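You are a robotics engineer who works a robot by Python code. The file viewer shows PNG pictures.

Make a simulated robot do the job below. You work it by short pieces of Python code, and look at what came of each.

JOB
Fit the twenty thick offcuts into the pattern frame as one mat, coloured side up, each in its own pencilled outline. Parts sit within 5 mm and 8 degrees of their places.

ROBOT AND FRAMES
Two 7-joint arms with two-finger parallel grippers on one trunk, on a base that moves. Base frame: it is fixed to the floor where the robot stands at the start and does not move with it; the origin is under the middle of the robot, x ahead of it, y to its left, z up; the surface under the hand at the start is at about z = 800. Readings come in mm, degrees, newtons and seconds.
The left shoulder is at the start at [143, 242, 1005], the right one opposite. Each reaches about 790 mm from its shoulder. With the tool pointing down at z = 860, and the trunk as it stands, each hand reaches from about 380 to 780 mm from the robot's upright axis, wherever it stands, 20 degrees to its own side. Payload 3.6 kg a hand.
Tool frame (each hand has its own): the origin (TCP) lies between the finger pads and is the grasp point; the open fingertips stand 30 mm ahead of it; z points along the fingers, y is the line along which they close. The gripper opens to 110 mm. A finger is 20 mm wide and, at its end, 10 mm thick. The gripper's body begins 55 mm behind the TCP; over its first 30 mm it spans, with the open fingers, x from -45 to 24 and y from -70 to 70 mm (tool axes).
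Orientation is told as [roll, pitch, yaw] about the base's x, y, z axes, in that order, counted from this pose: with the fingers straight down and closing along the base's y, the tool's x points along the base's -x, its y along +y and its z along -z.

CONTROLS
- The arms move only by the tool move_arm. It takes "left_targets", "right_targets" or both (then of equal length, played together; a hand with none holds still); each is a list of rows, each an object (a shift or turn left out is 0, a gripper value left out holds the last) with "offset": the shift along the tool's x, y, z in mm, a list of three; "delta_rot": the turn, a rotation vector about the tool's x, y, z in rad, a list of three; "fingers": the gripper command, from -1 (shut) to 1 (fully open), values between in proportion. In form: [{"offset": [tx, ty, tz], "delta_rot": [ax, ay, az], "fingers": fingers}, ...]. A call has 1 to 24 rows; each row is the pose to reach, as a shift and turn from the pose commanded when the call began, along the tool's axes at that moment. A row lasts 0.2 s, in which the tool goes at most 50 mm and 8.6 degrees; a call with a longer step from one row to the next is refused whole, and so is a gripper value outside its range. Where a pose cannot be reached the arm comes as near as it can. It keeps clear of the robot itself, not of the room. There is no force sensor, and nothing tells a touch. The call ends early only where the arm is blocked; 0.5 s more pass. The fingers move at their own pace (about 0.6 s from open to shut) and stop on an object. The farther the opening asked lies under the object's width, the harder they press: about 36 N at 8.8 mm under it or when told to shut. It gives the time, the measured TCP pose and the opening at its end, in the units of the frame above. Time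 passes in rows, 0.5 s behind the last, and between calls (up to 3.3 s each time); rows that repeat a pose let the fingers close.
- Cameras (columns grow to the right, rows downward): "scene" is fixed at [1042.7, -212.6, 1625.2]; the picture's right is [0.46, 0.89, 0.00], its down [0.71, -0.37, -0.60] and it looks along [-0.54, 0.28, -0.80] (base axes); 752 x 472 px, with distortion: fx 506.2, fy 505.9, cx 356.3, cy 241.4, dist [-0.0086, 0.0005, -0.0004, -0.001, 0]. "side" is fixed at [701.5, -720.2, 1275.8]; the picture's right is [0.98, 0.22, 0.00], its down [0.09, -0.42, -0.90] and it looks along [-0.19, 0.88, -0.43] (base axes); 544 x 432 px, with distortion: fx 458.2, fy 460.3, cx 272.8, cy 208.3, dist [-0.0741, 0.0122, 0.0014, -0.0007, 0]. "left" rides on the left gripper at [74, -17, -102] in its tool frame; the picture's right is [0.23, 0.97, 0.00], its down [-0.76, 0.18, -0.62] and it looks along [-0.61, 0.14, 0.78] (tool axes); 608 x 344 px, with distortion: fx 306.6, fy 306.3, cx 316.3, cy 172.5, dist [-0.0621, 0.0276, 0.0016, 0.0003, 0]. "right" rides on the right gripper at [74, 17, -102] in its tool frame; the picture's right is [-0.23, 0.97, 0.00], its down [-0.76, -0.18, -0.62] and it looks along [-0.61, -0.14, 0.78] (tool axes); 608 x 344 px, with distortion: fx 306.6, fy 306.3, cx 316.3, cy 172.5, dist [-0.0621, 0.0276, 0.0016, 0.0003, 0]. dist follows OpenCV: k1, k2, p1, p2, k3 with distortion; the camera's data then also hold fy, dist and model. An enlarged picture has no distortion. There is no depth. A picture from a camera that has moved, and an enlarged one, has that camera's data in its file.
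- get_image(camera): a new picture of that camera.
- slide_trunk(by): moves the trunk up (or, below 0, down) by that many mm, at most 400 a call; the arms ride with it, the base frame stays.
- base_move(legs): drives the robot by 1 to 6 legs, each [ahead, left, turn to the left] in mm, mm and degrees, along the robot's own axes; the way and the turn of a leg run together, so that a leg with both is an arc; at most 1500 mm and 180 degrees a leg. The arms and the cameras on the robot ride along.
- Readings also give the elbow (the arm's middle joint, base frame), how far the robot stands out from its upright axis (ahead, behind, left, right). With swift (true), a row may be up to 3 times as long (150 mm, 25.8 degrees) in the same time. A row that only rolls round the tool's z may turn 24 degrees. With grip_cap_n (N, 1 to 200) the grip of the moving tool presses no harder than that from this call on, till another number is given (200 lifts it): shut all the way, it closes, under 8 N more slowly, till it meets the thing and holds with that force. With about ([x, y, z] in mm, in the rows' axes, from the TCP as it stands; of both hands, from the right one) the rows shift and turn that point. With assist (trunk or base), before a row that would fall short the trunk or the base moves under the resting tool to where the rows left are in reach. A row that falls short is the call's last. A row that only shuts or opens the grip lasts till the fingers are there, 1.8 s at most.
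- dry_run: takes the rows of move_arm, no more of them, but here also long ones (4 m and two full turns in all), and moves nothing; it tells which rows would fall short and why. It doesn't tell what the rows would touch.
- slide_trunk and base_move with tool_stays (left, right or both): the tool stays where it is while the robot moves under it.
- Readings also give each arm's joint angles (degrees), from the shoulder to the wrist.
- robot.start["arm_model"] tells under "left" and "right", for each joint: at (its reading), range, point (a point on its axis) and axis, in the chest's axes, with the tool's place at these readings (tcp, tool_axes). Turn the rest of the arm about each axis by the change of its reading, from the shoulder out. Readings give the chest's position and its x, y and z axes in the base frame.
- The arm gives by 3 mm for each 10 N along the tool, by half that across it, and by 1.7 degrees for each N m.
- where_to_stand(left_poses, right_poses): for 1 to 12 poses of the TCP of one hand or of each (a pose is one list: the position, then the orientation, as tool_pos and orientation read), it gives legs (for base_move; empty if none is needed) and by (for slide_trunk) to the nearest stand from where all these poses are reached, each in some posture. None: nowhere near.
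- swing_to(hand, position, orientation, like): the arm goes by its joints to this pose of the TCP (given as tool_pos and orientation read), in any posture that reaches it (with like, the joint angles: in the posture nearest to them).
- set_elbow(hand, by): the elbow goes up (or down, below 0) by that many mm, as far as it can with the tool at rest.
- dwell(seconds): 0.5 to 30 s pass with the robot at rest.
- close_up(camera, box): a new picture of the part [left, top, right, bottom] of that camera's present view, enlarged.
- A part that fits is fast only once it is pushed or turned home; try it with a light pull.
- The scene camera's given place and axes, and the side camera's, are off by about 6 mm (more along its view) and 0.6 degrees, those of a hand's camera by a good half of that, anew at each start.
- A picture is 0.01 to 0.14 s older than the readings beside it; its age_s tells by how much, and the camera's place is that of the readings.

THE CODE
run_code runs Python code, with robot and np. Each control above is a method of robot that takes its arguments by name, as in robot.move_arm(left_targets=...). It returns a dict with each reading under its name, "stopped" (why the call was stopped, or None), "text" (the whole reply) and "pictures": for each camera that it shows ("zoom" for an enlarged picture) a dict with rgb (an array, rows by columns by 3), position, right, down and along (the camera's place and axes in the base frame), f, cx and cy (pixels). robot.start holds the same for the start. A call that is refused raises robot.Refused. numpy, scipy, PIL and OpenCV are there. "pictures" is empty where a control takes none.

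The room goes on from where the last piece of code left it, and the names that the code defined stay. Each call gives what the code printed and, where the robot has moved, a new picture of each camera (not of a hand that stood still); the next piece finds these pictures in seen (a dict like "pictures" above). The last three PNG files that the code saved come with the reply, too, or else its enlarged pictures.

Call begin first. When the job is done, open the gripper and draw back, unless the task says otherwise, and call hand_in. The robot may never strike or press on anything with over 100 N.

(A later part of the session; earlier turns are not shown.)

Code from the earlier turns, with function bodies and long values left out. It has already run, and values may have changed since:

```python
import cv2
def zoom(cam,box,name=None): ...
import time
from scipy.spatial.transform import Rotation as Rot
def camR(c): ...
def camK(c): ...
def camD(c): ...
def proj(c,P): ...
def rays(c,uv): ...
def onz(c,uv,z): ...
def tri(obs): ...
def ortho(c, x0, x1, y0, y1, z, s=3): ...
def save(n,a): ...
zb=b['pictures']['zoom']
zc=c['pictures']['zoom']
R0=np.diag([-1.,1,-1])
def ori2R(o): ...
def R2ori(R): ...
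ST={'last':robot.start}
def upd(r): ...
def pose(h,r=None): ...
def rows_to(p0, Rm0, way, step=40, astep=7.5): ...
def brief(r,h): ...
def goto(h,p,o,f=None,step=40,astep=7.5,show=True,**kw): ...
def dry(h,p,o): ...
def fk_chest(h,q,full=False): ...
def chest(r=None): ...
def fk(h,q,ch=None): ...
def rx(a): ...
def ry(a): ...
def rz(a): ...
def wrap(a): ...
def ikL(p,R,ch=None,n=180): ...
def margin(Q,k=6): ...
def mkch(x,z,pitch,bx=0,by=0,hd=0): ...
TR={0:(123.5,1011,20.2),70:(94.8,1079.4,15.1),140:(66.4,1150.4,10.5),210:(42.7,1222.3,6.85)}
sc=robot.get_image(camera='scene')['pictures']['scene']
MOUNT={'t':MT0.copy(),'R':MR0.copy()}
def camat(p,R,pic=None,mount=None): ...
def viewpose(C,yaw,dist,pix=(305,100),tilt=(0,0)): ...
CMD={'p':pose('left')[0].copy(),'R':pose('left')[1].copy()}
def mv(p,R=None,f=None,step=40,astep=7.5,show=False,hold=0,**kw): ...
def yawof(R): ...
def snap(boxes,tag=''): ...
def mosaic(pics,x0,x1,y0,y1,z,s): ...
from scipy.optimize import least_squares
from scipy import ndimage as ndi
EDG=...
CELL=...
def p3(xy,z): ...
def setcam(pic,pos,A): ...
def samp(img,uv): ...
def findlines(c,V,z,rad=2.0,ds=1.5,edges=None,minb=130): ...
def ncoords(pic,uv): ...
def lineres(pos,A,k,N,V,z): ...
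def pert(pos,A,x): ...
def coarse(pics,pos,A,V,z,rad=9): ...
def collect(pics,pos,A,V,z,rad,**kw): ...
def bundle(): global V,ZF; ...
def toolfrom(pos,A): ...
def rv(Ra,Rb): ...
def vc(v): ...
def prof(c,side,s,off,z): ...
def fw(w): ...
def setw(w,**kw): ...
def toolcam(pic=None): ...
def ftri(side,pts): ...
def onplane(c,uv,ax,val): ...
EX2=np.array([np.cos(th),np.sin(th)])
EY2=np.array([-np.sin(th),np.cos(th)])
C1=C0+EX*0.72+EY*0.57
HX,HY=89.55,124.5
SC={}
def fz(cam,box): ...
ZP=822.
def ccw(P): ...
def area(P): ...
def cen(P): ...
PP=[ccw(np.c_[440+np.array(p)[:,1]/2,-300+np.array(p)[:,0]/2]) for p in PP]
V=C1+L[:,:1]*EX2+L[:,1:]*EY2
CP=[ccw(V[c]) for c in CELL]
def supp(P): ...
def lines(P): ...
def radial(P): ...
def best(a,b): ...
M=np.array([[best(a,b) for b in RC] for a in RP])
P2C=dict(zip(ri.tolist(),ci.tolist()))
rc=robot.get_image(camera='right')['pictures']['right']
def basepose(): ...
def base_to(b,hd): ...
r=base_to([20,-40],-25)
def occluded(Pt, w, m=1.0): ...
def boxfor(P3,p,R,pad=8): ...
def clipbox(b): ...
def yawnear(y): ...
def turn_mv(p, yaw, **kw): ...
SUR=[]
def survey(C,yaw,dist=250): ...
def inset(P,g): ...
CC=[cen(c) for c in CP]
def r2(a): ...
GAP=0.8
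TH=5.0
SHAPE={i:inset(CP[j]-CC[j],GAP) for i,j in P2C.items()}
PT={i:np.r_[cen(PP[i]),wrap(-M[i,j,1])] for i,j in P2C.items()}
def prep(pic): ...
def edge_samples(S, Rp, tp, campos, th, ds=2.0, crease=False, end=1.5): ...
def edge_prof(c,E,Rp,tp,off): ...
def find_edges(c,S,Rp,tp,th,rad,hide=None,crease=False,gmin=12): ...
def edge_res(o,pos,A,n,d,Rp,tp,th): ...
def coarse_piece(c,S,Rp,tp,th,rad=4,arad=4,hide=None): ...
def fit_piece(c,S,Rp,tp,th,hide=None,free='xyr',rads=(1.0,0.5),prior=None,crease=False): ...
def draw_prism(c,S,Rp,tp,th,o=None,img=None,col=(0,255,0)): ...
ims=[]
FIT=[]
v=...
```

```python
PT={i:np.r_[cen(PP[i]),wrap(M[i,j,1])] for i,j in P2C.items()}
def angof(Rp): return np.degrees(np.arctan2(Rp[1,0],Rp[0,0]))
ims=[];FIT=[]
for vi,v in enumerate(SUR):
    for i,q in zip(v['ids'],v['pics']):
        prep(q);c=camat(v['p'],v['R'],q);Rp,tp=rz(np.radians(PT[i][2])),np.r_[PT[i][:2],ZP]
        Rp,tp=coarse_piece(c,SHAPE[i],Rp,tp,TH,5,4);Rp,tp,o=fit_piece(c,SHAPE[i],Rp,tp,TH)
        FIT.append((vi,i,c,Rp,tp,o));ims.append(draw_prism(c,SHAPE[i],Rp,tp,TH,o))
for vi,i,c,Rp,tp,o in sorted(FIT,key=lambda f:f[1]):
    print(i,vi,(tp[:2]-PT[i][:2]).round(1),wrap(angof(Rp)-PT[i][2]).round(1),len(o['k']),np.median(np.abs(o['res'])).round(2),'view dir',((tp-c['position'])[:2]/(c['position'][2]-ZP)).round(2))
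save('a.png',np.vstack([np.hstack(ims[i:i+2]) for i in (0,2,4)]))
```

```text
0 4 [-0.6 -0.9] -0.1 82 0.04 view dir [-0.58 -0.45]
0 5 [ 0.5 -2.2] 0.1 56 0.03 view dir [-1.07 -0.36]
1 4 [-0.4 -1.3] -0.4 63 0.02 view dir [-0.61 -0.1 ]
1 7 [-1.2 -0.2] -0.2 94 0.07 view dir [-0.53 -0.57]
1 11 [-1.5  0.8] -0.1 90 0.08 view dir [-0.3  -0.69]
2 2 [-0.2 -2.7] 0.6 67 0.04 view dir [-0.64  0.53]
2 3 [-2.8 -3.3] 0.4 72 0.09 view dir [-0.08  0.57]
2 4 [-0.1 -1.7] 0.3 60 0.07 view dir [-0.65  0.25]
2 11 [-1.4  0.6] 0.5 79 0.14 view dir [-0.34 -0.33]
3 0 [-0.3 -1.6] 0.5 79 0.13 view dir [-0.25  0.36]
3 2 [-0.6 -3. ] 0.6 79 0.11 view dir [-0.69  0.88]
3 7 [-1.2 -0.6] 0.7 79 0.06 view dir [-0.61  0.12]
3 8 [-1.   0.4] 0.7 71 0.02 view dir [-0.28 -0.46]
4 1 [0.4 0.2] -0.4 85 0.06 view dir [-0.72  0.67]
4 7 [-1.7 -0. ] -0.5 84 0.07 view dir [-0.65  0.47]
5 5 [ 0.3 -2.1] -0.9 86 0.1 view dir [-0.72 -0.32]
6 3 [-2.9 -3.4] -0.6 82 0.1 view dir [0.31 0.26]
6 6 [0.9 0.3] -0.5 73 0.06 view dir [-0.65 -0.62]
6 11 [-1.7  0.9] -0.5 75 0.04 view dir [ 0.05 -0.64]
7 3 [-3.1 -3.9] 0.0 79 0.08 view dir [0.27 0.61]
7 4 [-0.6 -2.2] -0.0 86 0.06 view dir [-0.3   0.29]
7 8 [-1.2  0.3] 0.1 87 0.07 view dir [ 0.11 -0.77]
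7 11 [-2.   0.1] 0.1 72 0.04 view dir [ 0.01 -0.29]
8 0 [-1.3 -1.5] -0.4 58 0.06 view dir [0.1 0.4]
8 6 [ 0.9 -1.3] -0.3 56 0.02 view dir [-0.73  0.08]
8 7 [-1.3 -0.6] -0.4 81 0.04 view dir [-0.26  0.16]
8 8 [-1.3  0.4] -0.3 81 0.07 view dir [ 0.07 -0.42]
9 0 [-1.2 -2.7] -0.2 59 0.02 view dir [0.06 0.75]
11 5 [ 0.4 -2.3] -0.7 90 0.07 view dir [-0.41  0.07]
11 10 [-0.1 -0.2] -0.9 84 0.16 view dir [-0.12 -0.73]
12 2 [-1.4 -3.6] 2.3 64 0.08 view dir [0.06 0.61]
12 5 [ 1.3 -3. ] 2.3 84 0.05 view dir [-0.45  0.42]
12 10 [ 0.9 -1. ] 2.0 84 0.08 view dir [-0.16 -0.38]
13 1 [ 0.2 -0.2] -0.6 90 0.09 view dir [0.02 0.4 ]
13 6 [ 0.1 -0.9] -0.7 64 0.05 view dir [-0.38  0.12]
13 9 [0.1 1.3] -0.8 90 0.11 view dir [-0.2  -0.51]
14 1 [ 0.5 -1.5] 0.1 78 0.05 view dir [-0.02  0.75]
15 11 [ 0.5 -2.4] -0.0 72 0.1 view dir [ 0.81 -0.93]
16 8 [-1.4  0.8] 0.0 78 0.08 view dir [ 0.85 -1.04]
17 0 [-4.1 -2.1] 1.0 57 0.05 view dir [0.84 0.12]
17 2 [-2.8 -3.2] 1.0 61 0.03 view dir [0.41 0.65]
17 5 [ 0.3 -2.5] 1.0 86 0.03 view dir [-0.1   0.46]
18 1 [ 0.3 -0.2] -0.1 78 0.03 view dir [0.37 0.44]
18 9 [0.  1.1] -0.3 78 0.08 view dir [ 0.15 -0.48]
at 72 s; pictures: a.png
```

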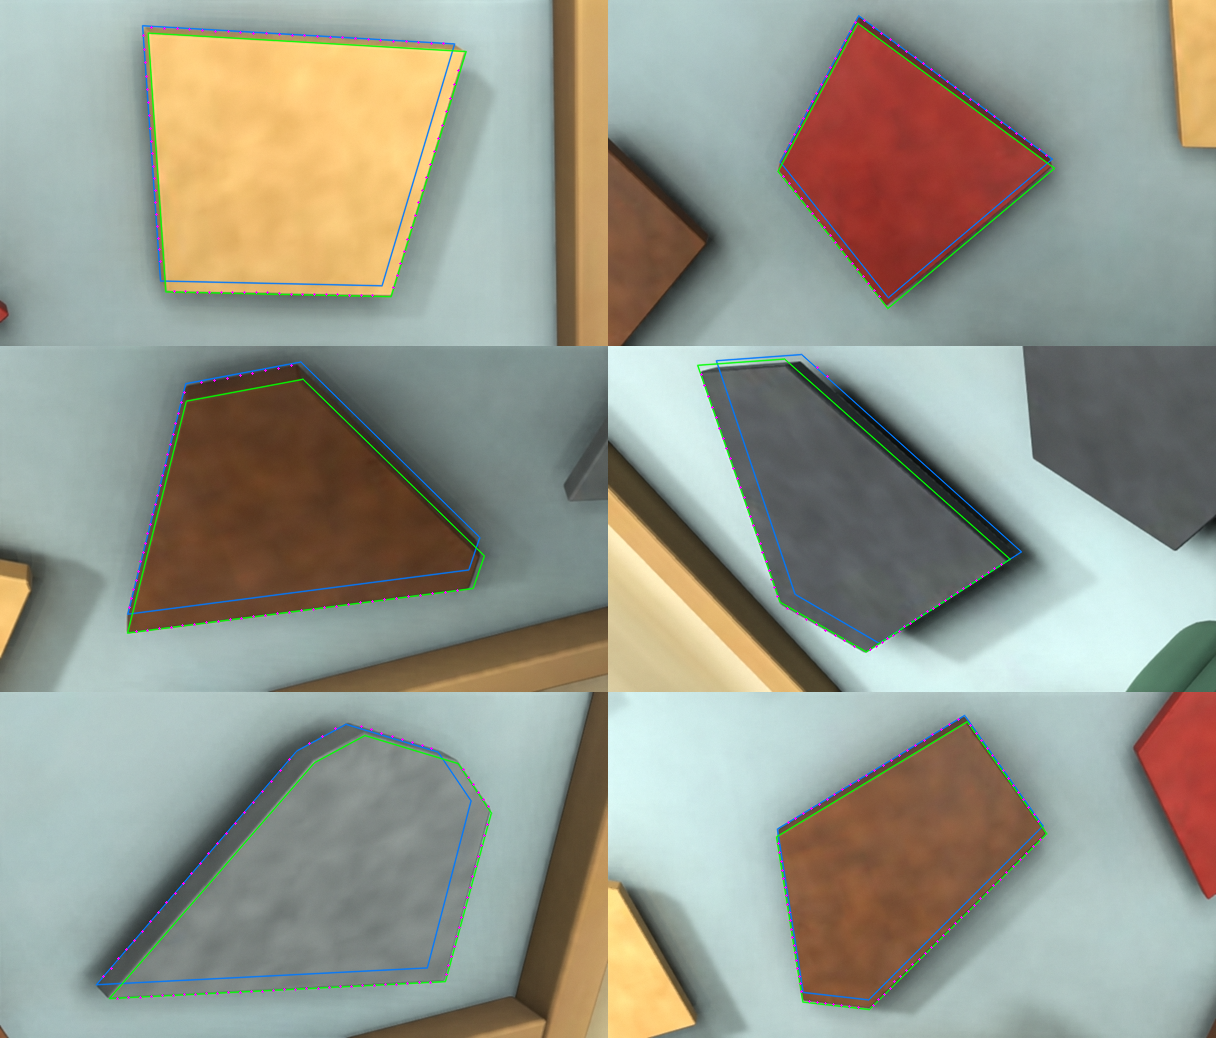

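```python
def rimflag(S,j):
    n,d=lines(S+CC[j]-C1);return ((np.abs(n@EX2)>0.9999)&(d>HX-4))|((np.abs(n@EY2)>0.9999)&(d>HY-4))
for v in SUR:
    c=camat(v['p'],v['R']);v['pos'],v['A']=c['position'],camR(c)
for vi,i,c,Rp,tp,o in FIT: PT[i]=np.r_[tp[:2],angof(Rp)]
gi,gr=GAP,GAP
def mkshape(j,gi,gr):
    P=CP[j]-CC[j];return inset(P,np.where(rimflag(P,j),gr,gi))
OB=[(vi,i,o) for vi,i,c,Rp,tp,o in FIT]
for it in range(3):
    ND={i:lines(SHAPE[i]) for i in SHAPE};RF={i:rimflag(SHAPE[i],P2C[i]) for i in SHAPE};nv=len(SUR)
    def f(x,detail=False):
        z,t=ZP+x[0],TH+x[1];X=x[4:64].reshape(20,3);Y=x[64:].reshape(nv,6);out=[X.ravel()*0.01];cams=[pert(v['pos'],v['A'],y) for v,y in zip(SUR,Y)];det=[]
        for v,(pos,A) in zip(SUR,cams):
            pt,Rt=toolfrom(pos,A);out+=[(pt-v['p'])/0.6,rv(Rt,v['R'])/0.06]
        for vi,i,o in OB:
            P=PT[i]+X[i];n,d=ND[i];r=edge_res(o,*cams[vi],n,d-np.where(RF[i],x[3],x[2]),rz(np.radians(P[2])),np.r_[P[:2],z],t);det.append(r)
            r=r/0.25;out.append(r/(1+r*r)**0.3)
        return det if detail else np.concatenate(out)
    s=least_squares(f,np.zeros(64+6*nv),max_nfev=12);x=s.x;det=f(x,True)
    ZP+=x[0];TH+=x[1];gi+=x[2];gr+=x[3]
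    for i in PT: PT[i]=PT[i]+x[4:64].reshape(20,3)[i]
    for v,y in zip(SUR,x[64:].reshape(nv,6)): v['pos'],v['A']=pert(v['pos'],v['A'],y)
    print('ZP',ZP,'TH',TH,'gap',gi,gr,np.sqrt(np.diag(np.linalg.inv(s.jac.T@s.jac)))[:4].round(2),np.median(np.abs(np.concatenate(det))))
    SHAPE={i:mkshape(j,gi,gr) for i,j in P2C.items()}
    if it<2: OB=[(vi,i,find_edges(setcam(q,v['pos'],v['A']),SHAPE[i],rz(np.radians(PT[i][2])),np.r_[PT[i][:2],ZP],TH,(0.8,0.5)[it],crease=it>0)) for vi,v in enumerate(SUR) for i,q in zip(v['ids'],v['pics'])]
for i in range(20):
    k=np.concatenate([o['k'] for vi,ii,o in OB if ii==i]+[[]]);r=np.concatenate([d for d,(vi,ii,o) in zip(det,OB) if ii==i]+[[]])
    print(i,P2C[i],[round(float(np.median(r[k==e])),2) if (k==e).any() else None for e in range(len(SHAPE[i]))],rimflag(SHAPE[i],P2C[i]).astype(int))
```

```text
ZP 818.6318479683994 TH 4.6133456918208475 gap 0.5839600920002059 0.26813512073150514 [0.29 0.05 0.03 0.03] 0.04489498429140326
ZP 818.4944547376782 TH 4.591845773753112 gap 0.5888243002575396 0.2304958287524981 [0.28 0.04 0.03 0.03] 0.051606206428637336
ZP 818.7109602432289 TH 4.636453082735672 gap 0.6160635537056681 0.2771148746379032 [0.27 0.02 0.02 0.02] 0.06214971715106543
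0 14 [0.06, -0.12, 0.15, -0.05, 0.0] [0 0 1 0 0]
1 2 [-0.03, 0.06, 0.09, -0.01, 0.1] [0 0 0 1 0]
2 5 [0.02, -0.02, -0.05, -0.07, 0.0, -0.04] [0 0 0 0 0 1]
3 0 [-0.03, 0.03, -0.01, -0.0] [0 0 1 1]
4 18 [0.1, 0.06, 0.04, 0.08, 0.05, 0.01] [1 0 0 0 0 0]
5 4 [0.11, -0.05, -0.0, -0.04, 0.0] [0 0 1 1 0]
6 15 [0.03, -0.03, 0.02, 0.11, -0.01] [1 0 0 0 1]
7 1 [-0.02, 0.01, 0.02, -0.08, -0.01, -0.05] [0 0 0 0 1 0]
8 10 [-0.02, -0.05, -0.05, -0.07] [0 0 0 1]
9 17 [0.06, 0.01, 0.04, 0.13, 0.02] [1 0 0 0 0]
10 16 [None, None, None, None] [1 0 0 0]
11 7 [-0.04, 0.05, -0.04, 0.01, -0.01] [0 0 0 0 0]
12 11 [0.01, 0.01, 0.02, 0.03, 0.01, -0.07, 0.03] [0 0 0 0 0 0 0]
13 6 [0.01, -0.06, 0.05, -0.03, 0.03] [0 0 0 0 0]
14 12 [-0.03, -0.04, 0.07, -0.06, None, -0.01, -0.09] [0 0 0 0 0 0 0]
15 8 [None, 0.14, 0.01, -0.03, 0.3, 0.72, None] [0 0 0 0 0 0 0]
16 3 [-0.04, -0.03, 0.01, -0.0] [0 0 1 0]
17 13 [-0.1, 0.01, 0.04, -0.04, 0.06] [0 0 0 0 0]
18 9 [0.06, 0.03, 0.06, 0.03, 0.07] [0 0 1 0 0]
19 19 [None, None, None, None] [1 1 0 0]
at 72 s; pictures: none, as the robot has not moved
```

```python
print('tray rim',[tri([(setcam(zb,*SC['scene']),a),(setcam(zc,*SC['side']),b)]) for a,b in [((447,16),(120,52)),((650,235),(425,65)),((105,194),(20,323))]])
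HX,HY=89.88,124.83
L=np.c_[(V-C1)@EX2,(V-C1)@EY2]
for i,j in EDG:
    if j>=24:
        ax=0 if abs(abs(L[j,0])-HX)<abs(abs(L[j,1])-HY) else 1
        val=np.sign(L[j,ax])*(HX,HY)[ax];L[j]=L[i]+(L[j]-L[i])*(val-L[i,ax])/(L[j,ax]-L[i,ax])
L[38:42]=[(-HX,-HY),(-HX,HY),(HX,HY),(HX,-HY)]
V=C1+L[:,:1]*EX2+L[:,1:]*EY2
CP=[ccw(V[c]) for c in CELL];CCo=CC;CC=[cen(c) for c in CP]
for i,j in P2C.items(): PT[i][:2]+=r2(PT[i][2])@(CC[j]-CCo[j])
GAP=0.61;SHAPE={i:inset(CP[j]-CC[j],GAP) for i,j in P2C.items()};C2P={j:i for i,j in P2C.items()}
def world(i,P): return SHAPE[i]@r2(P[2]).T+P[:2]
def sep(A,B):
    na,da=lines(A);nb,db=lines(B)
    return max(((B@na.T).min(0)-da).max(),((A@nb.T).min(0)-db).max())
TRAY=ccw(np.c_[440+np.array([131,38,694,787])/2,-300+np.array([62,872,948,137])/2])
def clipx(P,lo,hi):
    Q=P
    for ni,di in ((np.array([1.,0]),hi),(np.array([-1.,0]),-lo)):
        s=Q@ni-di;o=[]
        for a in range(len(Q)):
            b=(a+1)%len(Q)
            if s[a]<=0:o.append(Q[a])
            if s[a]*s[b]<0:o.append(Q[a]+(Q[b]-Q[a])*s[a]/(s[a]-s[b]))
        Q=np.array(o)
    return Q
def grasps(i):
    S=SHAPE[i];n,d=lines(S);out=[]
    for k in range(len(S)):
        ang=np.degrees(np.arctan2(n[k,1],n[k,0]))-90   # grasp axes: y along the edge's outward normal
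        G=S@r2(ang);e=np.sort(G[[k,(k+1)%len(S)],0]);bestg=None
        for s in np.arange(-25,25.1,0.5):
            lo,hi=max(e[0],s-9.5),min(e[1],s+9.5)
            if hi-lo<6: continue
            Q=clipx(G,s-9.5,s+9.5);m=Q[:,1].argmin();xv=Q[m,0]
            mg=min(xv-lo,hi-xv);scv=min(mg,6)-0.15*abs(s)-0.1*abs(xv)+0.1*(hi-lo)
            if bestg is None or scv>bestg['score']:
                bestg=dict(k=k,ang=ang,c=r2(ang)@[s,(d[k]+Q[m,1])/2],w=d[k]-Q[m,1],mg=mg,s=s,xv=xv,score=scv,ln=hi-lo)
        if bestg: out.append(bestg)
    return sorted(out,key=lambda g:-g['score'])
def fingers2d(c,ang,w):
    return [ccw(np.array([(-10.5,sg*w/2),(10.5,sg*w/2),(10.5,sg*(w/2+10.5)),(-10.5,sg*(w/2+10.5))])@r2(ang).T+c) for sg in (-1,1)]
def pickclear(i,g,others,extra=7):
    P=PT[i];F=fingers2d(P[:2]+r2(P[2])@g['c'],P[2]+g['ang'],g['w']+extra);n,d=lines(TRAY)
    return min([sep(f,world(o,PT[o])) for f in F for o in others if o!=i]+[99]),min((d-f@n.T).min() for f in F)
GR={i:grasps(i) for i in range(20)}
for i in range(20):
    print(i,'cell',P2C[i],' | '.join('k%d w%.0f mg%.1f s%.0f xv%.0f ln%.0f clr %.0f/%.0f'%(g['k'],g['w'],g['mg'],g['s'],g['xv'],g['ln'],*pickclear(i,g,range(20))) for g in GR[i][:3]))
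```

```text
tray rim [(array([453.69477322, 144.87894893, 817.31293839]), [0.7420573047990218, 0.7420573047990656]), (array([793.56749199, 182.08360686, 819.22669142]), [1.7063475611891064, 1.7063475611890748]), (array([ 495.25700598, -277.23502557,  814.01843323]), [0.6794607330080787, 0.6794607330081011])]
0 cell 14 k1 w41 mg7.3 s0 xv-2 ln19 clr 26/1 | k4 w49 mg3.9 s8 xv14 ln19 clr 28/-2 | k3 w49 mg0.0 s0 xv-10 ln19 clr 15/6
1 cell 2 k4 w60 mg6.2 s-5 xv-8 ln19 clr 7/-3 | k3 w51 mg6.0 s16 xv20 ln19 clr 3/8 | k0 w51 mg3.7 s-16 xv-22 ln19 clr 3/-1
2 cell 5 k0 w57 mg6.3 s-2 xv-6 ln19 clr 19/9 | k4 w60 mg6.0 s8 xv11 ln19 clr -3/5 | k2 w55 mg5.8 s16 xv19 ln19 clr 2/14
3 cell 0 k0 w48 mg6.4 s10 xv13 ln19 clr 19/-2 | k3 w40 mg6.3 s-14 xv-17 ln19 clr 10/32 | k2 w47 mg0.0 s0 xv-10 ln19 clr 16/3
4 cell 18 k5 w56 mg6.4 s-3 xv-6 ln19 clr 27/-1 | k0 w48 mg6.3 s3 xv6 ln19 clr 13/8 | k1 w59 mg6.3 s8 xv12 ln19 clr 2/3
5 cell 4 k1 w57 mg5.9 s4 xv8 ln19 clr 1/22 | k2 w49 mg6.2 s6 xv10 ln19 clr 27/-3 | k4 w51 mg5.5 s-10 xv-14 ln19 clr 24/1
6 cell 15 k4 w59 mg8.8 s0 xv1 ln19 clr 6/80 | k0 w39 mg6.4 s-5 xv-8 ln19 clr 18/89 | k2 w53 mg0.0 s0 xv-8 ln18 clr 14/80
7 cell 1 k4 w47 mg6.1 s-9 xv-12 ln19 clr 19/108 | k3 w57 mg6.0 s-12 xv-16 ln19 clr -0/75 | k1 w47 mg0.0 s0 xv10 ln19 clr 11/104
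8 cell 10 k2 w49 mg6.3 s-12 xv-15 ln19 clr 9/88 | k3 w48 mg6.1 s12 xv15 ln19 clr 16/81 | k1 w48 mg6.0 s-14 xv-17 ln19 clr 12/76
9 cell 17 k4 w54 mg8.5 s0 xv-1 ln19 clr 4/13 | k2 w46 mg6.2 s-2 xv-5 ln19 clr 14/8 | k1 w55 mg6.1 s-4 xv-7 ln19 clr 7/6
10 cell 16 k1 w51 mg7.6 s0 xv-2 ln19 clr 9/20 | k0 w39 mg6.3 s-5 xv-8 ln19 clr 17/14 | k3 w59 mg4.6 s-7 xv-12 ln18 clr 1/9
11 cell 7 k4 w52 mg6.0 s2 xv5 ln19 clr 12/83 | k2 w53 mg6.1 s-2 xv-5 ln19 clr -0/75 | k0 w58 mg6.2 s10 xv14 ln19 clr 6/79
12 cell 11 k4 w57 mg6.3 s3 xv6 ln19 clr 18/92 | k6 w55 mg6.1 s4 xv7 ln19 clr 9/92 | k1 w56 mg6.2 s-4 xv-7 ln19 clr 12/109
13 cell 6 k0 w59 mg6.4 s2 xv6 ln19 clr 8/87 | k2 w44 mg6.0 s7 xv11 ln19 clr 15/87 | k3 w68 mg3.8 s4 xv10 ln19 clr 9/78
14 cell 12 k3 w64 mg6.0 s7 xv10 ln19 clr 3/3 | k5 w52 mg6.1 s13 xv16 ln19 clr 24/-7 | k1 w53 mg5.9 s-14 xv-18 ln19 clr 6/3
15 cell 8 k5 w60 mg7.5 s0 xv-2 ln17 clr 22/-6 | k6 w62 mg6.3 s-2 xv-5 ln19 clr 23/1 | k3 w62 mg6.3 s1 xv4 ln15 clr 16/-3
16 cell 3 k1 w55 mg6.3 s-2 xv-6 ln19 clr 11/0 | k2 w38 mg6.2 s14 xv17 ln19 clr 16/47 | k0 w38 mg0.0 s0 xv-10 ln19 clr 14/34
17 cell 13 k4 w52 mg8.9 s0 xv1 ln19 clr 11/1 | k3 w55 mg8.5 s0 xv-1 ln19 clr 13/29 | k1 w54 mg8.1 s0 xv-1 ln19 clr 9/12
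18 cell 9 k2 w46 mg7.8 s0 xv-2 ln19 clr 16/35 | k1 w49 mg6.1 s-7 xv-10 ln19 clr 11/8 | k3 w52 mg5.2 s12 xv17 ln19 clr 14/2
19 cell 19 k1 w56 mg6.1 s-8 xv-11 ln19 clr 7/1 | k2 w49 mg6.3 s12 xv16 ln19 clr 24/1 | k3 w55 mg0.0 s0 xv9 ln19 clr 7/4
at 72 s; pictures: none, as the robot has not moved
```

```python
TIP=29.9;FOFF=np.array([-0.45,0.25])
seen_ids=sorted({i for _,i,_ in OB});dT=np.mean([PT[i][:2]-cen(PP[i]) for i in seen_ids],0);print('tray shift',dT);TRAY=TRAY+dT
ONTRAY=set(range(20));PLACED={}
def choose_grasp(i):
    for need in (4,2.5,1):
        for g in GR[i]:
            if g['mg']>5 and min(pickclear(i,g,ONTRAY))>=need: return g
def stand_for(p,yaws,place=False):
    b0,h0=basepose();c=[]
    for hd in range(-40,26,5):
        for bx in range(-60,81,20):
            for by in range(-160,101,20):
                if bx*0.994+by*0.111>75: continue
                l=r2(-hd)@(np.array(p[:2])-[bx,by])
                c.append((np.hypot((l[0]-585)/40,(l[1]-270)/70)**2+(np.hypot(bx-10,by+20)/130)**2,bx,by,hd))
    c.sort();_,bx,by,hd=c[0];out=[]
    for y in yaws:
        Q,E=ikL(p,ori2R([0,0,y]),mkch(*TR[0],bx,by,hd));g=(Q[:,5]>0)&(Q[:,4]<0)&(Q[:,2]<0)
        Q=Q[g];q=Q[np.abs(Q[:,2]+92).argmin()];out.append(q)
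    return (bx,by),hd,out
def plan(i,g=None,flip=None):
    g=g or choose_grasp(i);P=PT[i];j=P2C[i]
    pk=np.r_[P[:2]+r2(P[2])@g['c'],865];pl=np.r_[CC[j]+g['c'],865]
    y1=[wrap(P[2]+g['ang']+a) for a in (0,180)];y2=[wrap(g['ang']+a) for a in (0,180)]
    b1,h1,q1=stand_for(pk,y1);b2,h2,q2=stand_for(pl,y2)
    m=[max(abs(q1[a][6]),abs(q2[a][6])) for a in (0,1)];a=int(np.argmin(m)) if flip is None else flip
    return dict(i=i,j=j,g=g,flip=a,pk=pk,pl=pl,y1=y1[a],y2=y2[a],b1=b1,h1=h1,b2=b2,h2=h2,q71=q1[a][6],q72=q2[a][6],m=m,mg=(margin(q1[a][None])[0],margin(q2[a][None])[0]))
for i in range(20):
    J=plan(i);print(i,J['j'],'k',J['g']['k'],np.round(pickclear(i,J['g'],ONTRAY)),J['b1'],J['h1'],J['b2'],J['h2'],np.round([J['y1'],J['y2'],J['q71'],J['q72']]),np.round(J['m']),np.round(J['mg']))
def look_tray(i,name=None,rad=3,zfree=True):
    p,R=pose('left');w=ST['last']['left_gripper_width'];Rp,tp=rz(np.radians(PT[i][2])),np.r_[PT[i][:2],ZP]
    q=zoom('left',[float(b) for b in clipbox(boxfor(p3(SHAPE[i],0)@Rp.T+tp,p,R,14))]);prep(q);c=camat(p,R,q)
    hide=lambda X:occluded((X-p)@R,w,1.2)
    Rp,tp=coarse_piece(c,SHAPE[i],Rp,tp,TH,rad,3,hide);Rp,tp,o=fit_piece(c,SHAPE[i],Rp,tp,TH,hide,'xyzr',(1.0,0.6,0.4))
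    if name: save(name,draw_prism(c,SHAPE[i],Rp,tp,TH,o))
    return R.T@Rp,R.T@(tp-p),o     # piece in the tool frame
J=plan(12)
base_to(J['b1'],J['h1'])
turn_mv(np.r_[J['pk'][:2],900],J['y1'],f=fw(J['g']['w']+9))
mv(np.r_[J['pk'][:2],ZP+TIP+15],show=True)
def rep():
    Rq,tq,o=look_tray(12,'a.png');print(tq.round(2),angof(R0@Rq).round(2),len(o['k']),np.median(np.abs(o['res'])).round(3),rv(pose('left')[1],CMD['R']).round(2),(pose('left')[0]-CMD['p']).round(1));return tq
rep();rep()
for d in ([.3,0,0],[.3,0,0],[-.3,0,0],[0,.3,0],[0,-.3,0],[0,0,.3],[0,0,3],[0,0,-3]):
    mv(CMD['p']+CMD['R']@d);print(d,end=' ');rep()
robot.dwell(seconds=1);rep()
```

```text
tray shift [-0.91424414 -1.29323567]
0 14 k 1 [26.  2.] (-60, -40) -40 (40, 60) 15 [-169.  115.   64.  -76.] [116.  76.] [43. 42.]
1 2 k 3 [3. 9.] (-60, 40) -40 (0, -40) 20 [176.  96.  54. -95.] [ 95. 126.] [41. 43.]
2 5 k 0 [19. 10.] (-60, 80) -35 (-40, -20) 5 [ 39.  85. -85. -92.] [95. 92.] [41. 41.]
3 0 k 3 [10. 33.] (-60, -60) -15 (-40, -60) 10 [ 165. -174.   20.    8.] [ 20. 172.] [38. 42.]
4 18 k 0 [13.  7.] (-60, -140) 0 (60, 60) 10 [171.  96.   7. -89.] [173.  89.] [43. 40.]
5 4 k 4 [24.  2.] (20, -40) -40 (60, 0) 25 [150. 163.  21. -34.] [ 34. 159.] [42. 41.]
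6 15 k 4 [ 6. 81.] (-20, -20) -35 (40, 0) 5 [  87. -174.  -50.   10.] [ 50. 170.] [41. 42.]
7 1 k 4 [ 19. 109.] (-20, -40) -25 (-20, -80) 15 [165.  96.  22. -88.] [ 88. 158.] [42. 43.]
8 10 k 2 [ 9. 89.] (-40, -20) -20 (20, -40) 5 [-150.  -95.   63.   88.] [117.  88.] [42. 42.]
9 17 k 4 [ 4. 12.] (-20, -40) -10 (60, 40) 10 [ 121. -143.  -38.   35.] [ 38. 145.] [42. 41.]
10 16 k 1 [ 9. 21.] (60, -40) -40 (40, 40) 5 [-101. -143.  121.   38.] [142. 121.] [40. 41.]
11 7 k 4 [12. 82.] (60, 0) -35 (0, -20) 15 [ 117. -155.  -19.   17.] [ 19. 163.] [43. 40.]
12 11 k 4 [18. 91.] (40, -40) -25 (40, -20) 10 [ 147.   73.    1. -110.] [110. 179.] [41. 40.]
13 6 k 0 [ 8. 86.] (20, -20) -20 (0, -20) 10 [  85.   73.  -69. -107.] [111. 107.] [41. 42.]
14 12 k 3 [3. 1.] (40, 0) -15 (60, 0) 15 [-123. -160.   79.   15.] [165.  79.] [42. 43.]
15 8 k 6 [23.  2.] (80, -100) -35 (40, 0) 20 [-129. -165.   80.    4.] [ 80. 176.] [40. 41.]
16 3 k 2 [16. 46.] (80, -80) -30 (0, 0) 20 [-169.   96.   42.  -96.] [ 96. 138.] [42. 42.]
17 13 k 3 [13. 28.] (80, -60) -25 (40, 40) 15 [-165.  -79.   39.   93.] [141.  93.] [41. 41.]
18 9 k 2 [16. 34.] (80, -60) -20 (40, 40) 20 [-175. -174.   23.   -7.] [173.  23.] [41. 41.]
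Traceback (most recent call last):
  File "code27", line 30, in <module>
    J=plan(i);print(i,J['j'],'k',J['g']['k'],np.round(pickclear(i,J['g'],ONTRAY)),J['b1'],J['h1'],J['b2'],J['h2'],np.round([J['y1'],J['y2'],J['q71'],J['q72']]),np.round(J['m']),np.round(J['mg']))
  File "code27", line 24, in plan
    pk=np.r_[P[:2]+r2(P[2])@g['c'],865];pl=np.r_[CC[j]+g['c'],865]
                            ~^^^^^
TypeError: 'NoneType' object is not subscriptable
at 72 s; pictures: none, as the robot has not moved
```

```python
def look_tray(i,name=None,rad=3,zfree=True):
    p,R=pose('left');w=ST['last']['left_gripper_width'];Rp,tp=rz(np.radians(PT[i][2])),np.r_[PT[i][:2],ZP]
    q=zoom('left',[float(b) for b in clipbox(boxfor(p3(SHAPE[i],0)@Rp.T+tp,p,R,14))]);prep(q);c=camat(p,R,q)
    hide=lambda X:occluded((X-p)@R,w,1.2)
    Rp,tp=coarse_piece(c,SHAPE[i],Rp,tp,TH,rad,3,hide);Rp,tp,o=fit_piece(c,SHAPE[i],Rp,tp,TH,hide,'xyzr',(1.0,0.6,0.4))
    if name: save(name,draw_prism(c,SHAPE[i],Rp,tp,TH,o))
    return R.T@Rp,R.T@(tp-p),o     # piece in the tool frame
J=plan(12)
base_to(J['b1'],J['h1'])
turn_mv(np.r_[J['pk'][:2],900],J['y1'],f=fw(J['g']['w']+9))
mv(np.r_[J['pk'][:2],ZP+TIP+15],show=True)
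def rep():
    Rq,tq,o=look_tray(12,'a.png');print(tq.round(2),angof(R0@Rq).round(2),len(o['k']),np.median(np.abs(o['res'])).round(3),rv(pose('left')[1],CMD['R']).round(2),(pose('left')[0]-CMD['p']).round(1));return tq
rep();rep()
for d in ([.3,0,0],[.3,0,0],[-.3,0,0],[0,.3,0],[0,-.3,0],[0,0,.3],[0,0,3],[0,0,-3]):
    mv(CMD['p']+CMD['R']@d);print(d,end=' ');rep()
upd(robot.dwell(seconds=1));rep()
```

```text
left [684.1, -39.1, 862.3] [0.5, -0.1, 147.6] w 65.2 q [116.8, 50.4, -94.3, 96.9, -120.5, 110.7, 3.2] stop None t 77.0
[ 2.22  4.41 44.14] -73.42 87 0.043 [-0.37  0.35  0.11] [ 0.8 -0.  -1.3]
[ 2.22  4.41 44.15] -73.43 87 0.044 [-0.37  0.35  0.11] [ 0.8 -0.  -1.3]
[0.3, 0, 0] [ 2.08  4.28 44.37] -73.42 87 0.045 [-0.37  0.35  0.11] [ 0.8  0.  -1.4]
[0.3, 0, 0] [ 2.17  4.2  44.63] -73.43 87 0.046 [-0.37  0.35  0.11] [ 0.4  0.2 -1.1]
[-0.3, 0, 0] [ 2.15  4.23 44.56] -73.37 87 0.048 [-0.15  0.33  0.21] [ 0.7  0.  -1.1]
[0, 0.3, 0] [ 2.12  4.23 44.56] -73.39 87 0.053 [-0.15  0.33  0.21] [ 0.9  0.3 -1.1]
[0, -0.3, 0] [ 1.58  4.23 43.96] -73.38 87 0.051 [-0.15  0.33  0.11] [ 0.3  0.  -2.1]
[0, 0, 0.3] [ 1.99  4.14 43.26] -73.37 87 0.058 [-0.15  0.33  0.11] [ 0.8  0.1 -1.6]
[0, 0, 3] [ 2.38  4.11 40.47] -73.4 87 0.049 [-0.15  0.33  0.21] [ 0.8  0.9 -1.3]
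[0, 0, -3] [ 2.12  4.07 43.73] -73.35 87 0.055 [-0.15  0.33  0.11] [ 0.1  0.2 -1.8]
[ 2.1   4.13 43.66] -73.4 87 0.055 [-0.15  0.33  0.11] [ 0.1  0.3 -1.8]
at 81 s; pictures: scene, right, left, side, a.png
```

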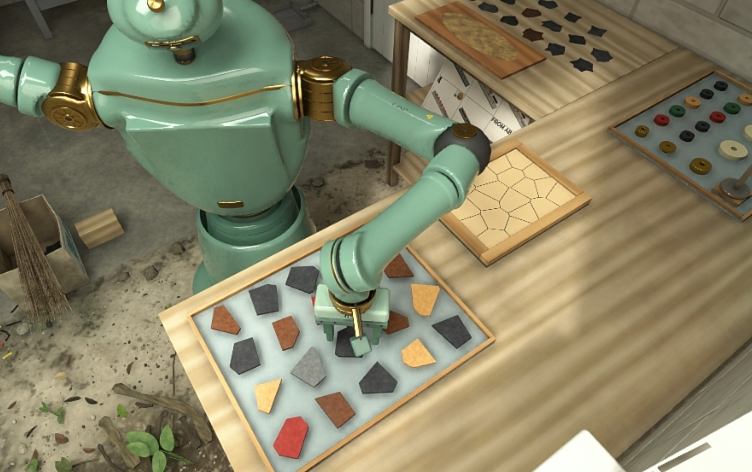

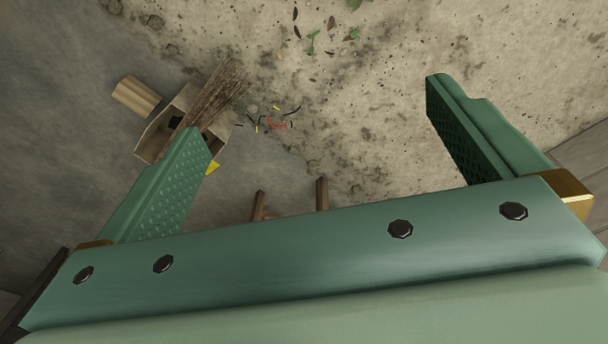

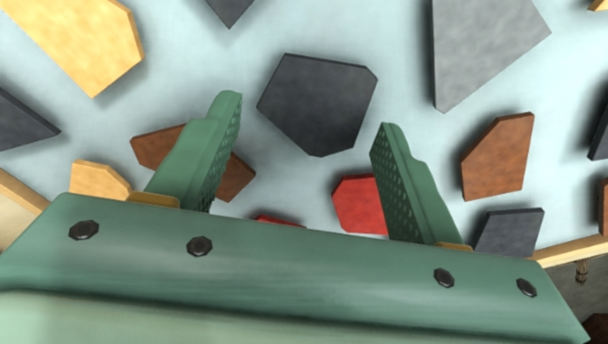

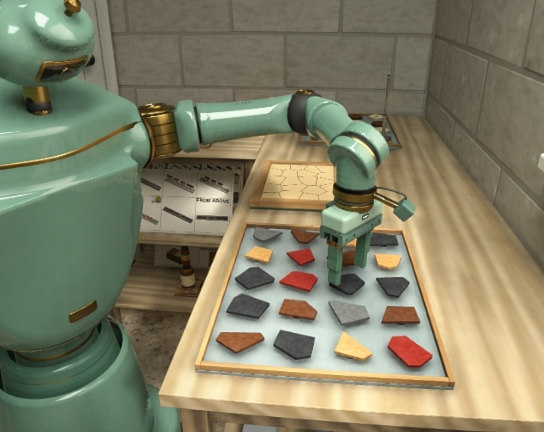

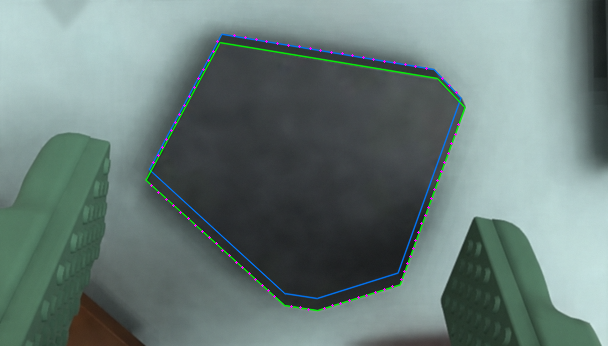

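```python
def meas():
    Rq,tq,o=look_tray(12,rad=2);return np.r_[tq,angof(R0@Rq)]
t0=time.time();m0=meas();print(time.time()-t0);acc=np.zeros(3)
for d,hold in [([.5,0,0],0)]*4+[([-.5,0,0],0)]*4+[([0,.5,0],0)]*3+[([0,-.5,0],0)]*3+[([0,0,4],1),([0,0,-4],1),([0,0,4],1),([0,0,-4],1)]+[([0,0,0],3)]*2:
    mv(CMD['p']+CMD['R']@d,hold=hold);acc+=d;m=meas();print(d,'moved',-(m-m0)[:3].round(2),'err',(-(m-m0)[:3]-acc).round(2),(m-m0)[3].round(2),ST['last']['left_joint angles'],ST['last']['chest position'])
```

```text
1.498180627822876
[0.5, 0, 0] moved [ 0.   -0.01 -0.  ] err [-0.5  -0.01 -0.  ] 0.0 [116.7, 50.4, -94.3, 97.0, -120.5, 110.6, 3.3] [153.1, -93.4, 1025.0]
[0.5, 0, 0] moved [ 0.43 -0.1  -0.22] err [-0.57 -0.1  -0.22] 0.01 [116.7, 50.3, -94.3, 96.8, -120.5, 110.6, 3.2] [153.1, -93.4, 1025.0]
[0.5, 0, 0] moved [ 1.17 -0.04  0.28] err [-0.33 -0.04  0.28] 0.02 [116.7, 50.2, -94.3, 96.7, -120.5, 110.5, 3.2] [153.1, -93.4, 1025.0]
[0.5, 0, 0] moved [ 1.63 -0.09  0.1 ] err [-0.37 -0.09  0.1 ] 0.02 [116.7, 50.1, -94.3, 96.5, -120.5, 110.5, 3.1] [153.0, -93.4, 1025.0]
[-0.5, 0, 0] moved [ 1.79 -0.06 -0.03] err [ 0.29 -0.06 -0.03] 0.02 [116.7, 50.1, -94.3, 96.5, -120.5, 110.5, 3.1] [153.0, -93.4, 1025.0]
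[-0.5, 0, 0] moved [ 1.46  0.08 -0.3 ] err [ 0.46  0.08 -0.3 ] 0.04 [116.7, 50.2, -94.3, 96.6, -120.5, 110.6, 3.1] [153.1, -93.4, 1025.0]
[-0.5, 0, 0] moved [0.51 0.18 0.03] err [0.01 0.18 0.03] 0.03 [116.7, 50.3, -94.2, 96.9, -120.5, 110.6, 3.3] [153.1, -93.5, 1025.0]
[-0.5, 0, 0] moved [ 0.4   0.16 -0.17] err [ 0.4   0.16 -0.17] 0.0 [116.7, 50.3, -94.2, 96.9, -120.5, 110.6, 3.3] [153.1, -93.4, 1025.0]
[0, 0.5, 0] moved [-0.18  0.85 -0.08] err [-0.18  0.35 -0.08] 0.01 [116.7, 50.3, -94.2, 97.1, -120.5, 110.6, 3.5] [153.0, -93.4, 1025.0]
[0, 0.5, 0] moved [-0.24  0.82 -0.15] err [-0.24 -0.18 -0.15] 0.03 [116.7, 50.4, -94.2, 97.1, -120.5, 110.6, 3.4] [153.1, -93.5, 1025.0]
[0, 0.5, 0] moved [-0.15  1.77  0.26] err [-0.15  0.27  0.26] 0.03 [116.6, 50.2, -94.2, 97.1, -120.6, 110.6, 3.6] [153.0, -93.4, 1025.0]
[0, -0.5, 0] moved [-0.05  1.8   0.16] err [-0.05  0.8   0.16] 0.02 [116.7, 50.2, -94.2, 97.1, -120.5, 110.6, 3.6] [153.0, -93.4, 1025.0]
[0, -0.5, 0] moved [-0.49  0.81 -0.24] err [-0.49  0.31 -0.24] -0.0 [116.7, 50.4, -94.2, 97.2, -120.5, 110.6, 3.5] [153.0, -93.4, 1025.0]
[0, -0.5, 0] moved [-0.54  0.83 -0.29] err [-0.54  0.83 -0.29] 0.02 [116.7, 50.4, -94.2, 97.2, -120.5, 110.6, 3.5] [153.1, -93.5, 1025.0]
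[0, 0, 4] moved [-0.3   0.9   3.62] err [-0.3   0.9  -0.38] 0.01 [116.2, 50.4, -94.2, 97.2, -120.7, 110.1, 3.8] [153.0, -93.4, 1025.0]
[0, 0, -4] moved [0.16 0.87 0.34] err [0.16 0.87 0.34] 0.03 [116.6, 50.3, -94.2, 97.0, -120.6, 110.6, 3.4] [153.0, -93.5, 1025.0]
[0, 0, 4] moved [-0.05  0.9   4.01] err [-0.05  0.9   0.01] 0.02 [116.1, 50.4, -94.2, 97.2, -120.7, 110.0, 3.8] [153.1, -93.4, 1024.9]
[0, 0, -4] moved [-0.06  0.38 -0.45] err [-0.06  0.38 -0.45] 0.05 [116.7, 50.4, -94.2, 97.0, -120.6, 110.7, 3.3] [153.1, -93.5, 1025.0]
[0, 0, 0] moved [-0.12  0.25 -0.39] err [-0.12  0.25 -0.39] 0.01 [116.7, 50.4, -94.2, 97.0, -120.6, 110.7, 3.3] [153.0, -93.4, 1025.0]
[0, 0, 0] moved [-0.1   0.29 -0.42] err [-0.1   0.29 -0.42] 0.04 [116.7, 50.4, -94.2, 97.0, -120.6, 110.7, 3.3] [153.1, -93.4, 1025.0]
at 91 s; pictures: scene, side, 286_zoom.png, 288_zoom.png, 290_zoom.png
```

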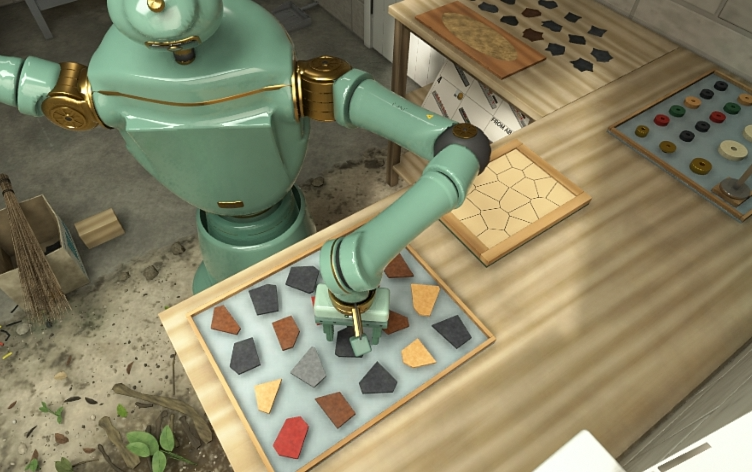

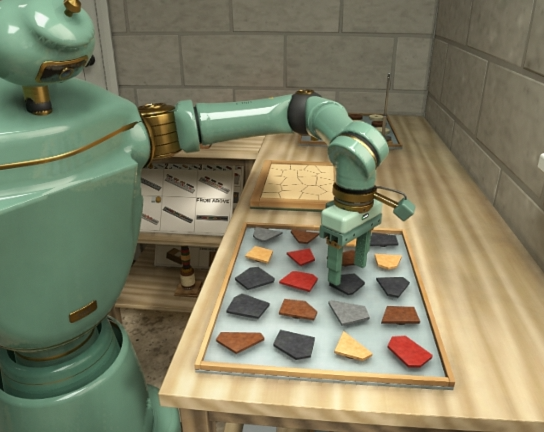

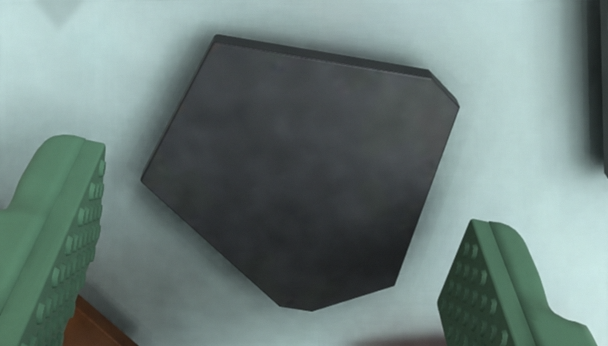

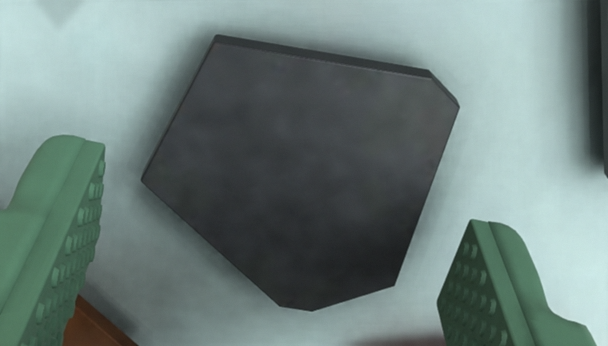

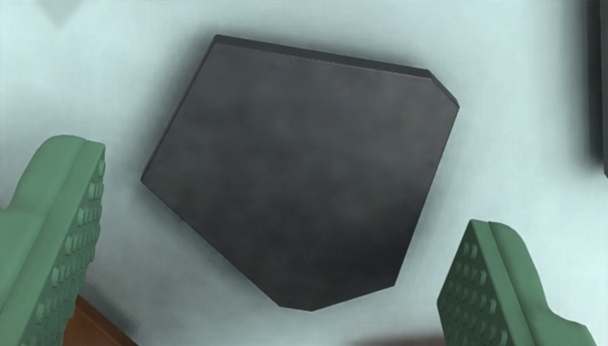

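```python
DEPTH=2.7
def qdes(J,ztop):
    Rd=R0.T@rz(-np.radians(J['g']['ang']+180*J['flip']));return Rd,np.r_[FOFF,ztop]-Rd@np.r_[J['g']['c'],0]
def servo_tray(J,ztop,tol=0.45,tolz=0.25,tola=0.25,nmax=7,name=None):
    Rd,td=qdes(J,ztop)
    for it in range(nmax+1):
        Rq,tq,o=look_tray(J['i'],name);dR=Rq@Rd.T;dt=tq-dR@td;da=np.degrees(Rot.from_matrix(dR).as_rotvec())
        ok=np.abs(dt[:2]).max()<tol and abs(dt[2])<tolz and np.abs(da).max()<tola
        if len(o['k'])<40 or np.median(np.abs(o['res']))>0.15: raise RuntimeError('poor fit %d %.2f'%(len(o['k']),np.median(np.abs(o['res']))))
        if ok or it==nmax: break
        gain=1.0 if it<1 or np.abs(dt).max()>1.5 else 0.7
        mv(CMD['p']+CMD['R']@dt*gain,CMD['R']@Rot.from_rotvec(np.radians(da)*gain).as_matrix(),step=10)
    print(' servo',it,dt.round(2),da.round(2),'n',len(o['k']),np.median(np.abs(o['res'])).round(3),'z read',(pose('left')[0][2]-ZP-tq[2]).round(2))
    return Rq,tq
HELD={}
def look_held(i,name=None,rad=3,arad=5,free='xyzabr'):
    w=ST['last']['left_gripper_width'];Rq,tq=HELD['R'],HELD['t']
    q=zoom('left',[float(b) for b in clipbox(boxfor(p3(SHAPE[i],0)@Rq.T+tq,np.zeros(3),np.eye(3),12))]);prep(q);c=toolcam(q)
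    hide=lambda X:occluded(X,w,1.5)
    if rad>0: Rq,tq=coarse_piece(c,SHAPE[i],Rq,tq,TH,rad,arad,hide)
    Rq,tq,o=fit_piece(c,SHAPE[i],Rq,tq,TH,hide,'xyzr',(1.0,0.6));Rq,tq,o=fit_piece(c,SHAPE[i],Rq,tq,TH,hide,free,(0.5,0.4))
    if name: save(name,draw_prism(c,SHAPE[i],Rq,tq,TH,o))
    print(' held t',tq.round(2),'tilt',np.degrees(Rq[:2,2]).round(2),'ang',angof(R0@Rq).round(2),'n',len(o['k']),np.median(np.abs(o['res'])).round(3),'w',w)
    return Rq,tq,o
servo_tray(J,TIP+4,tol=0.7,tolz=0.7)
Rq,tq=servo_tray(J,TIP-DEPTH,name='a.png')
HELD.update(i=12,R=Rq,t=tq);print(tq,angof(R0@Rq),J['g']['w'])
def fixed_view(cam,P,half,name=None):
    u=proj(setcam(robot.start['pictures'][cam],*SC[cam]),P);z=fz(cam,[u[0]-half,u[1]-half*0.62,u[0]+half,u[1]+half*0.62])
    if name: save(name,z['rgb'])
    return z
fixed_view('side',np.r_[J['pk'][:2],820],45,'b.png')
```

```text
servo 5 [-0.29  0.01  0.18] [ 0.1  -0.2   0.12] n 87 0.044 z read -1.0
 servo 7 [-0.49 -0.38  0.04] [-0.1   0.6  -0.41] n 87 0.047 z read -0.01
[ 2.37641802  3.54397477 27.2015242 ] -72.95405218744055 56.544653018944246
at 98 s; pictures: scene, left, side, a.png, b.png
```

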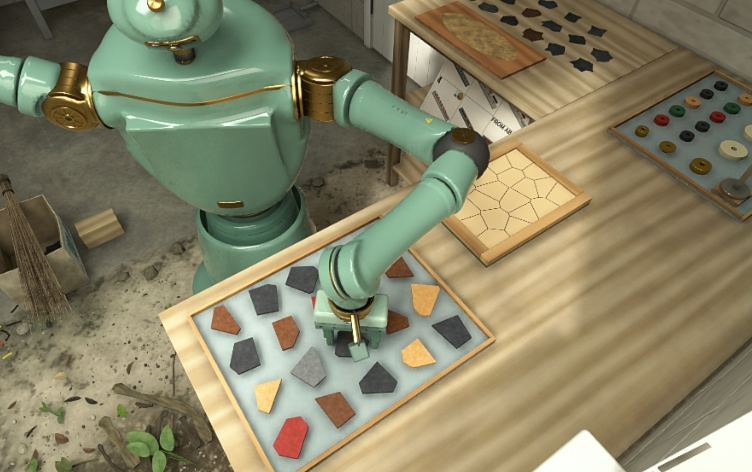

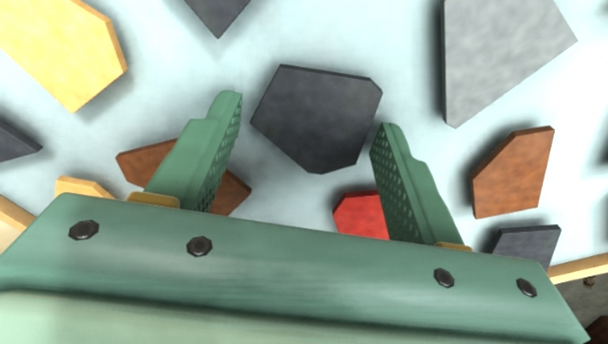

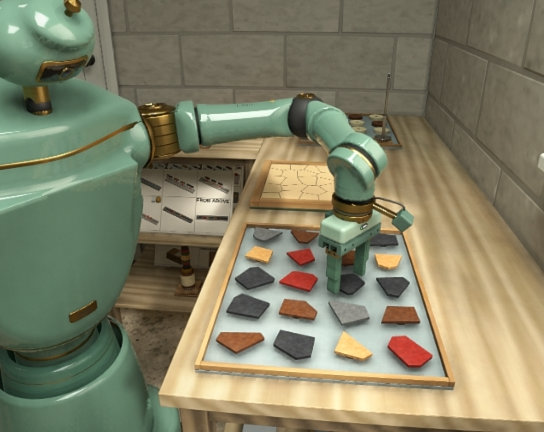

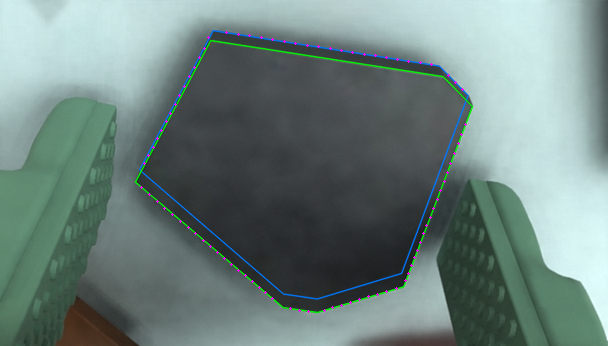

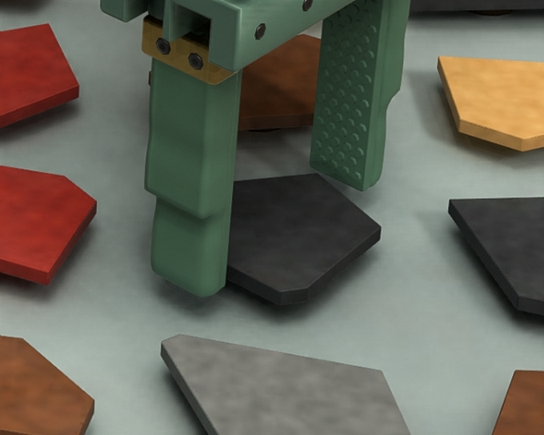

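```python
print(angof(R0@Rq),'want',angof(R0@qdes(J,0)[0]))
r=upd(robot.move_arm(left_targets=[{'fingers':-1}],grip_cap_n=6));print(r['left_gripper_width'],r['time_s'])
Rq,tq,o=look_held(12);HELD.update(R=Rq,t=tq)
mv(CMD['p']+[0,0,12],step=6)
Rq,tq,o=look_held(12,'a.png');HELD.update(R=Rq,t=tq)
fixed_view('side',np.r_[J['pk'][:2],828],45,'b.png')
```

```text
-72.95405218744055 want -73.36019372606822
56.1 98.6
 held t [ 2.15  3.77 26.79] tilt [-0.46  0.82] ang -73.4 n 70 0.04 w 56.1
 held t [ 2.26  3.64 26.57] tilt [-0.86  0.22] ang -73.22 n 70 0.036 w 56.0
at 99 s; pictures: scene, left, side, a.png, b.png
```

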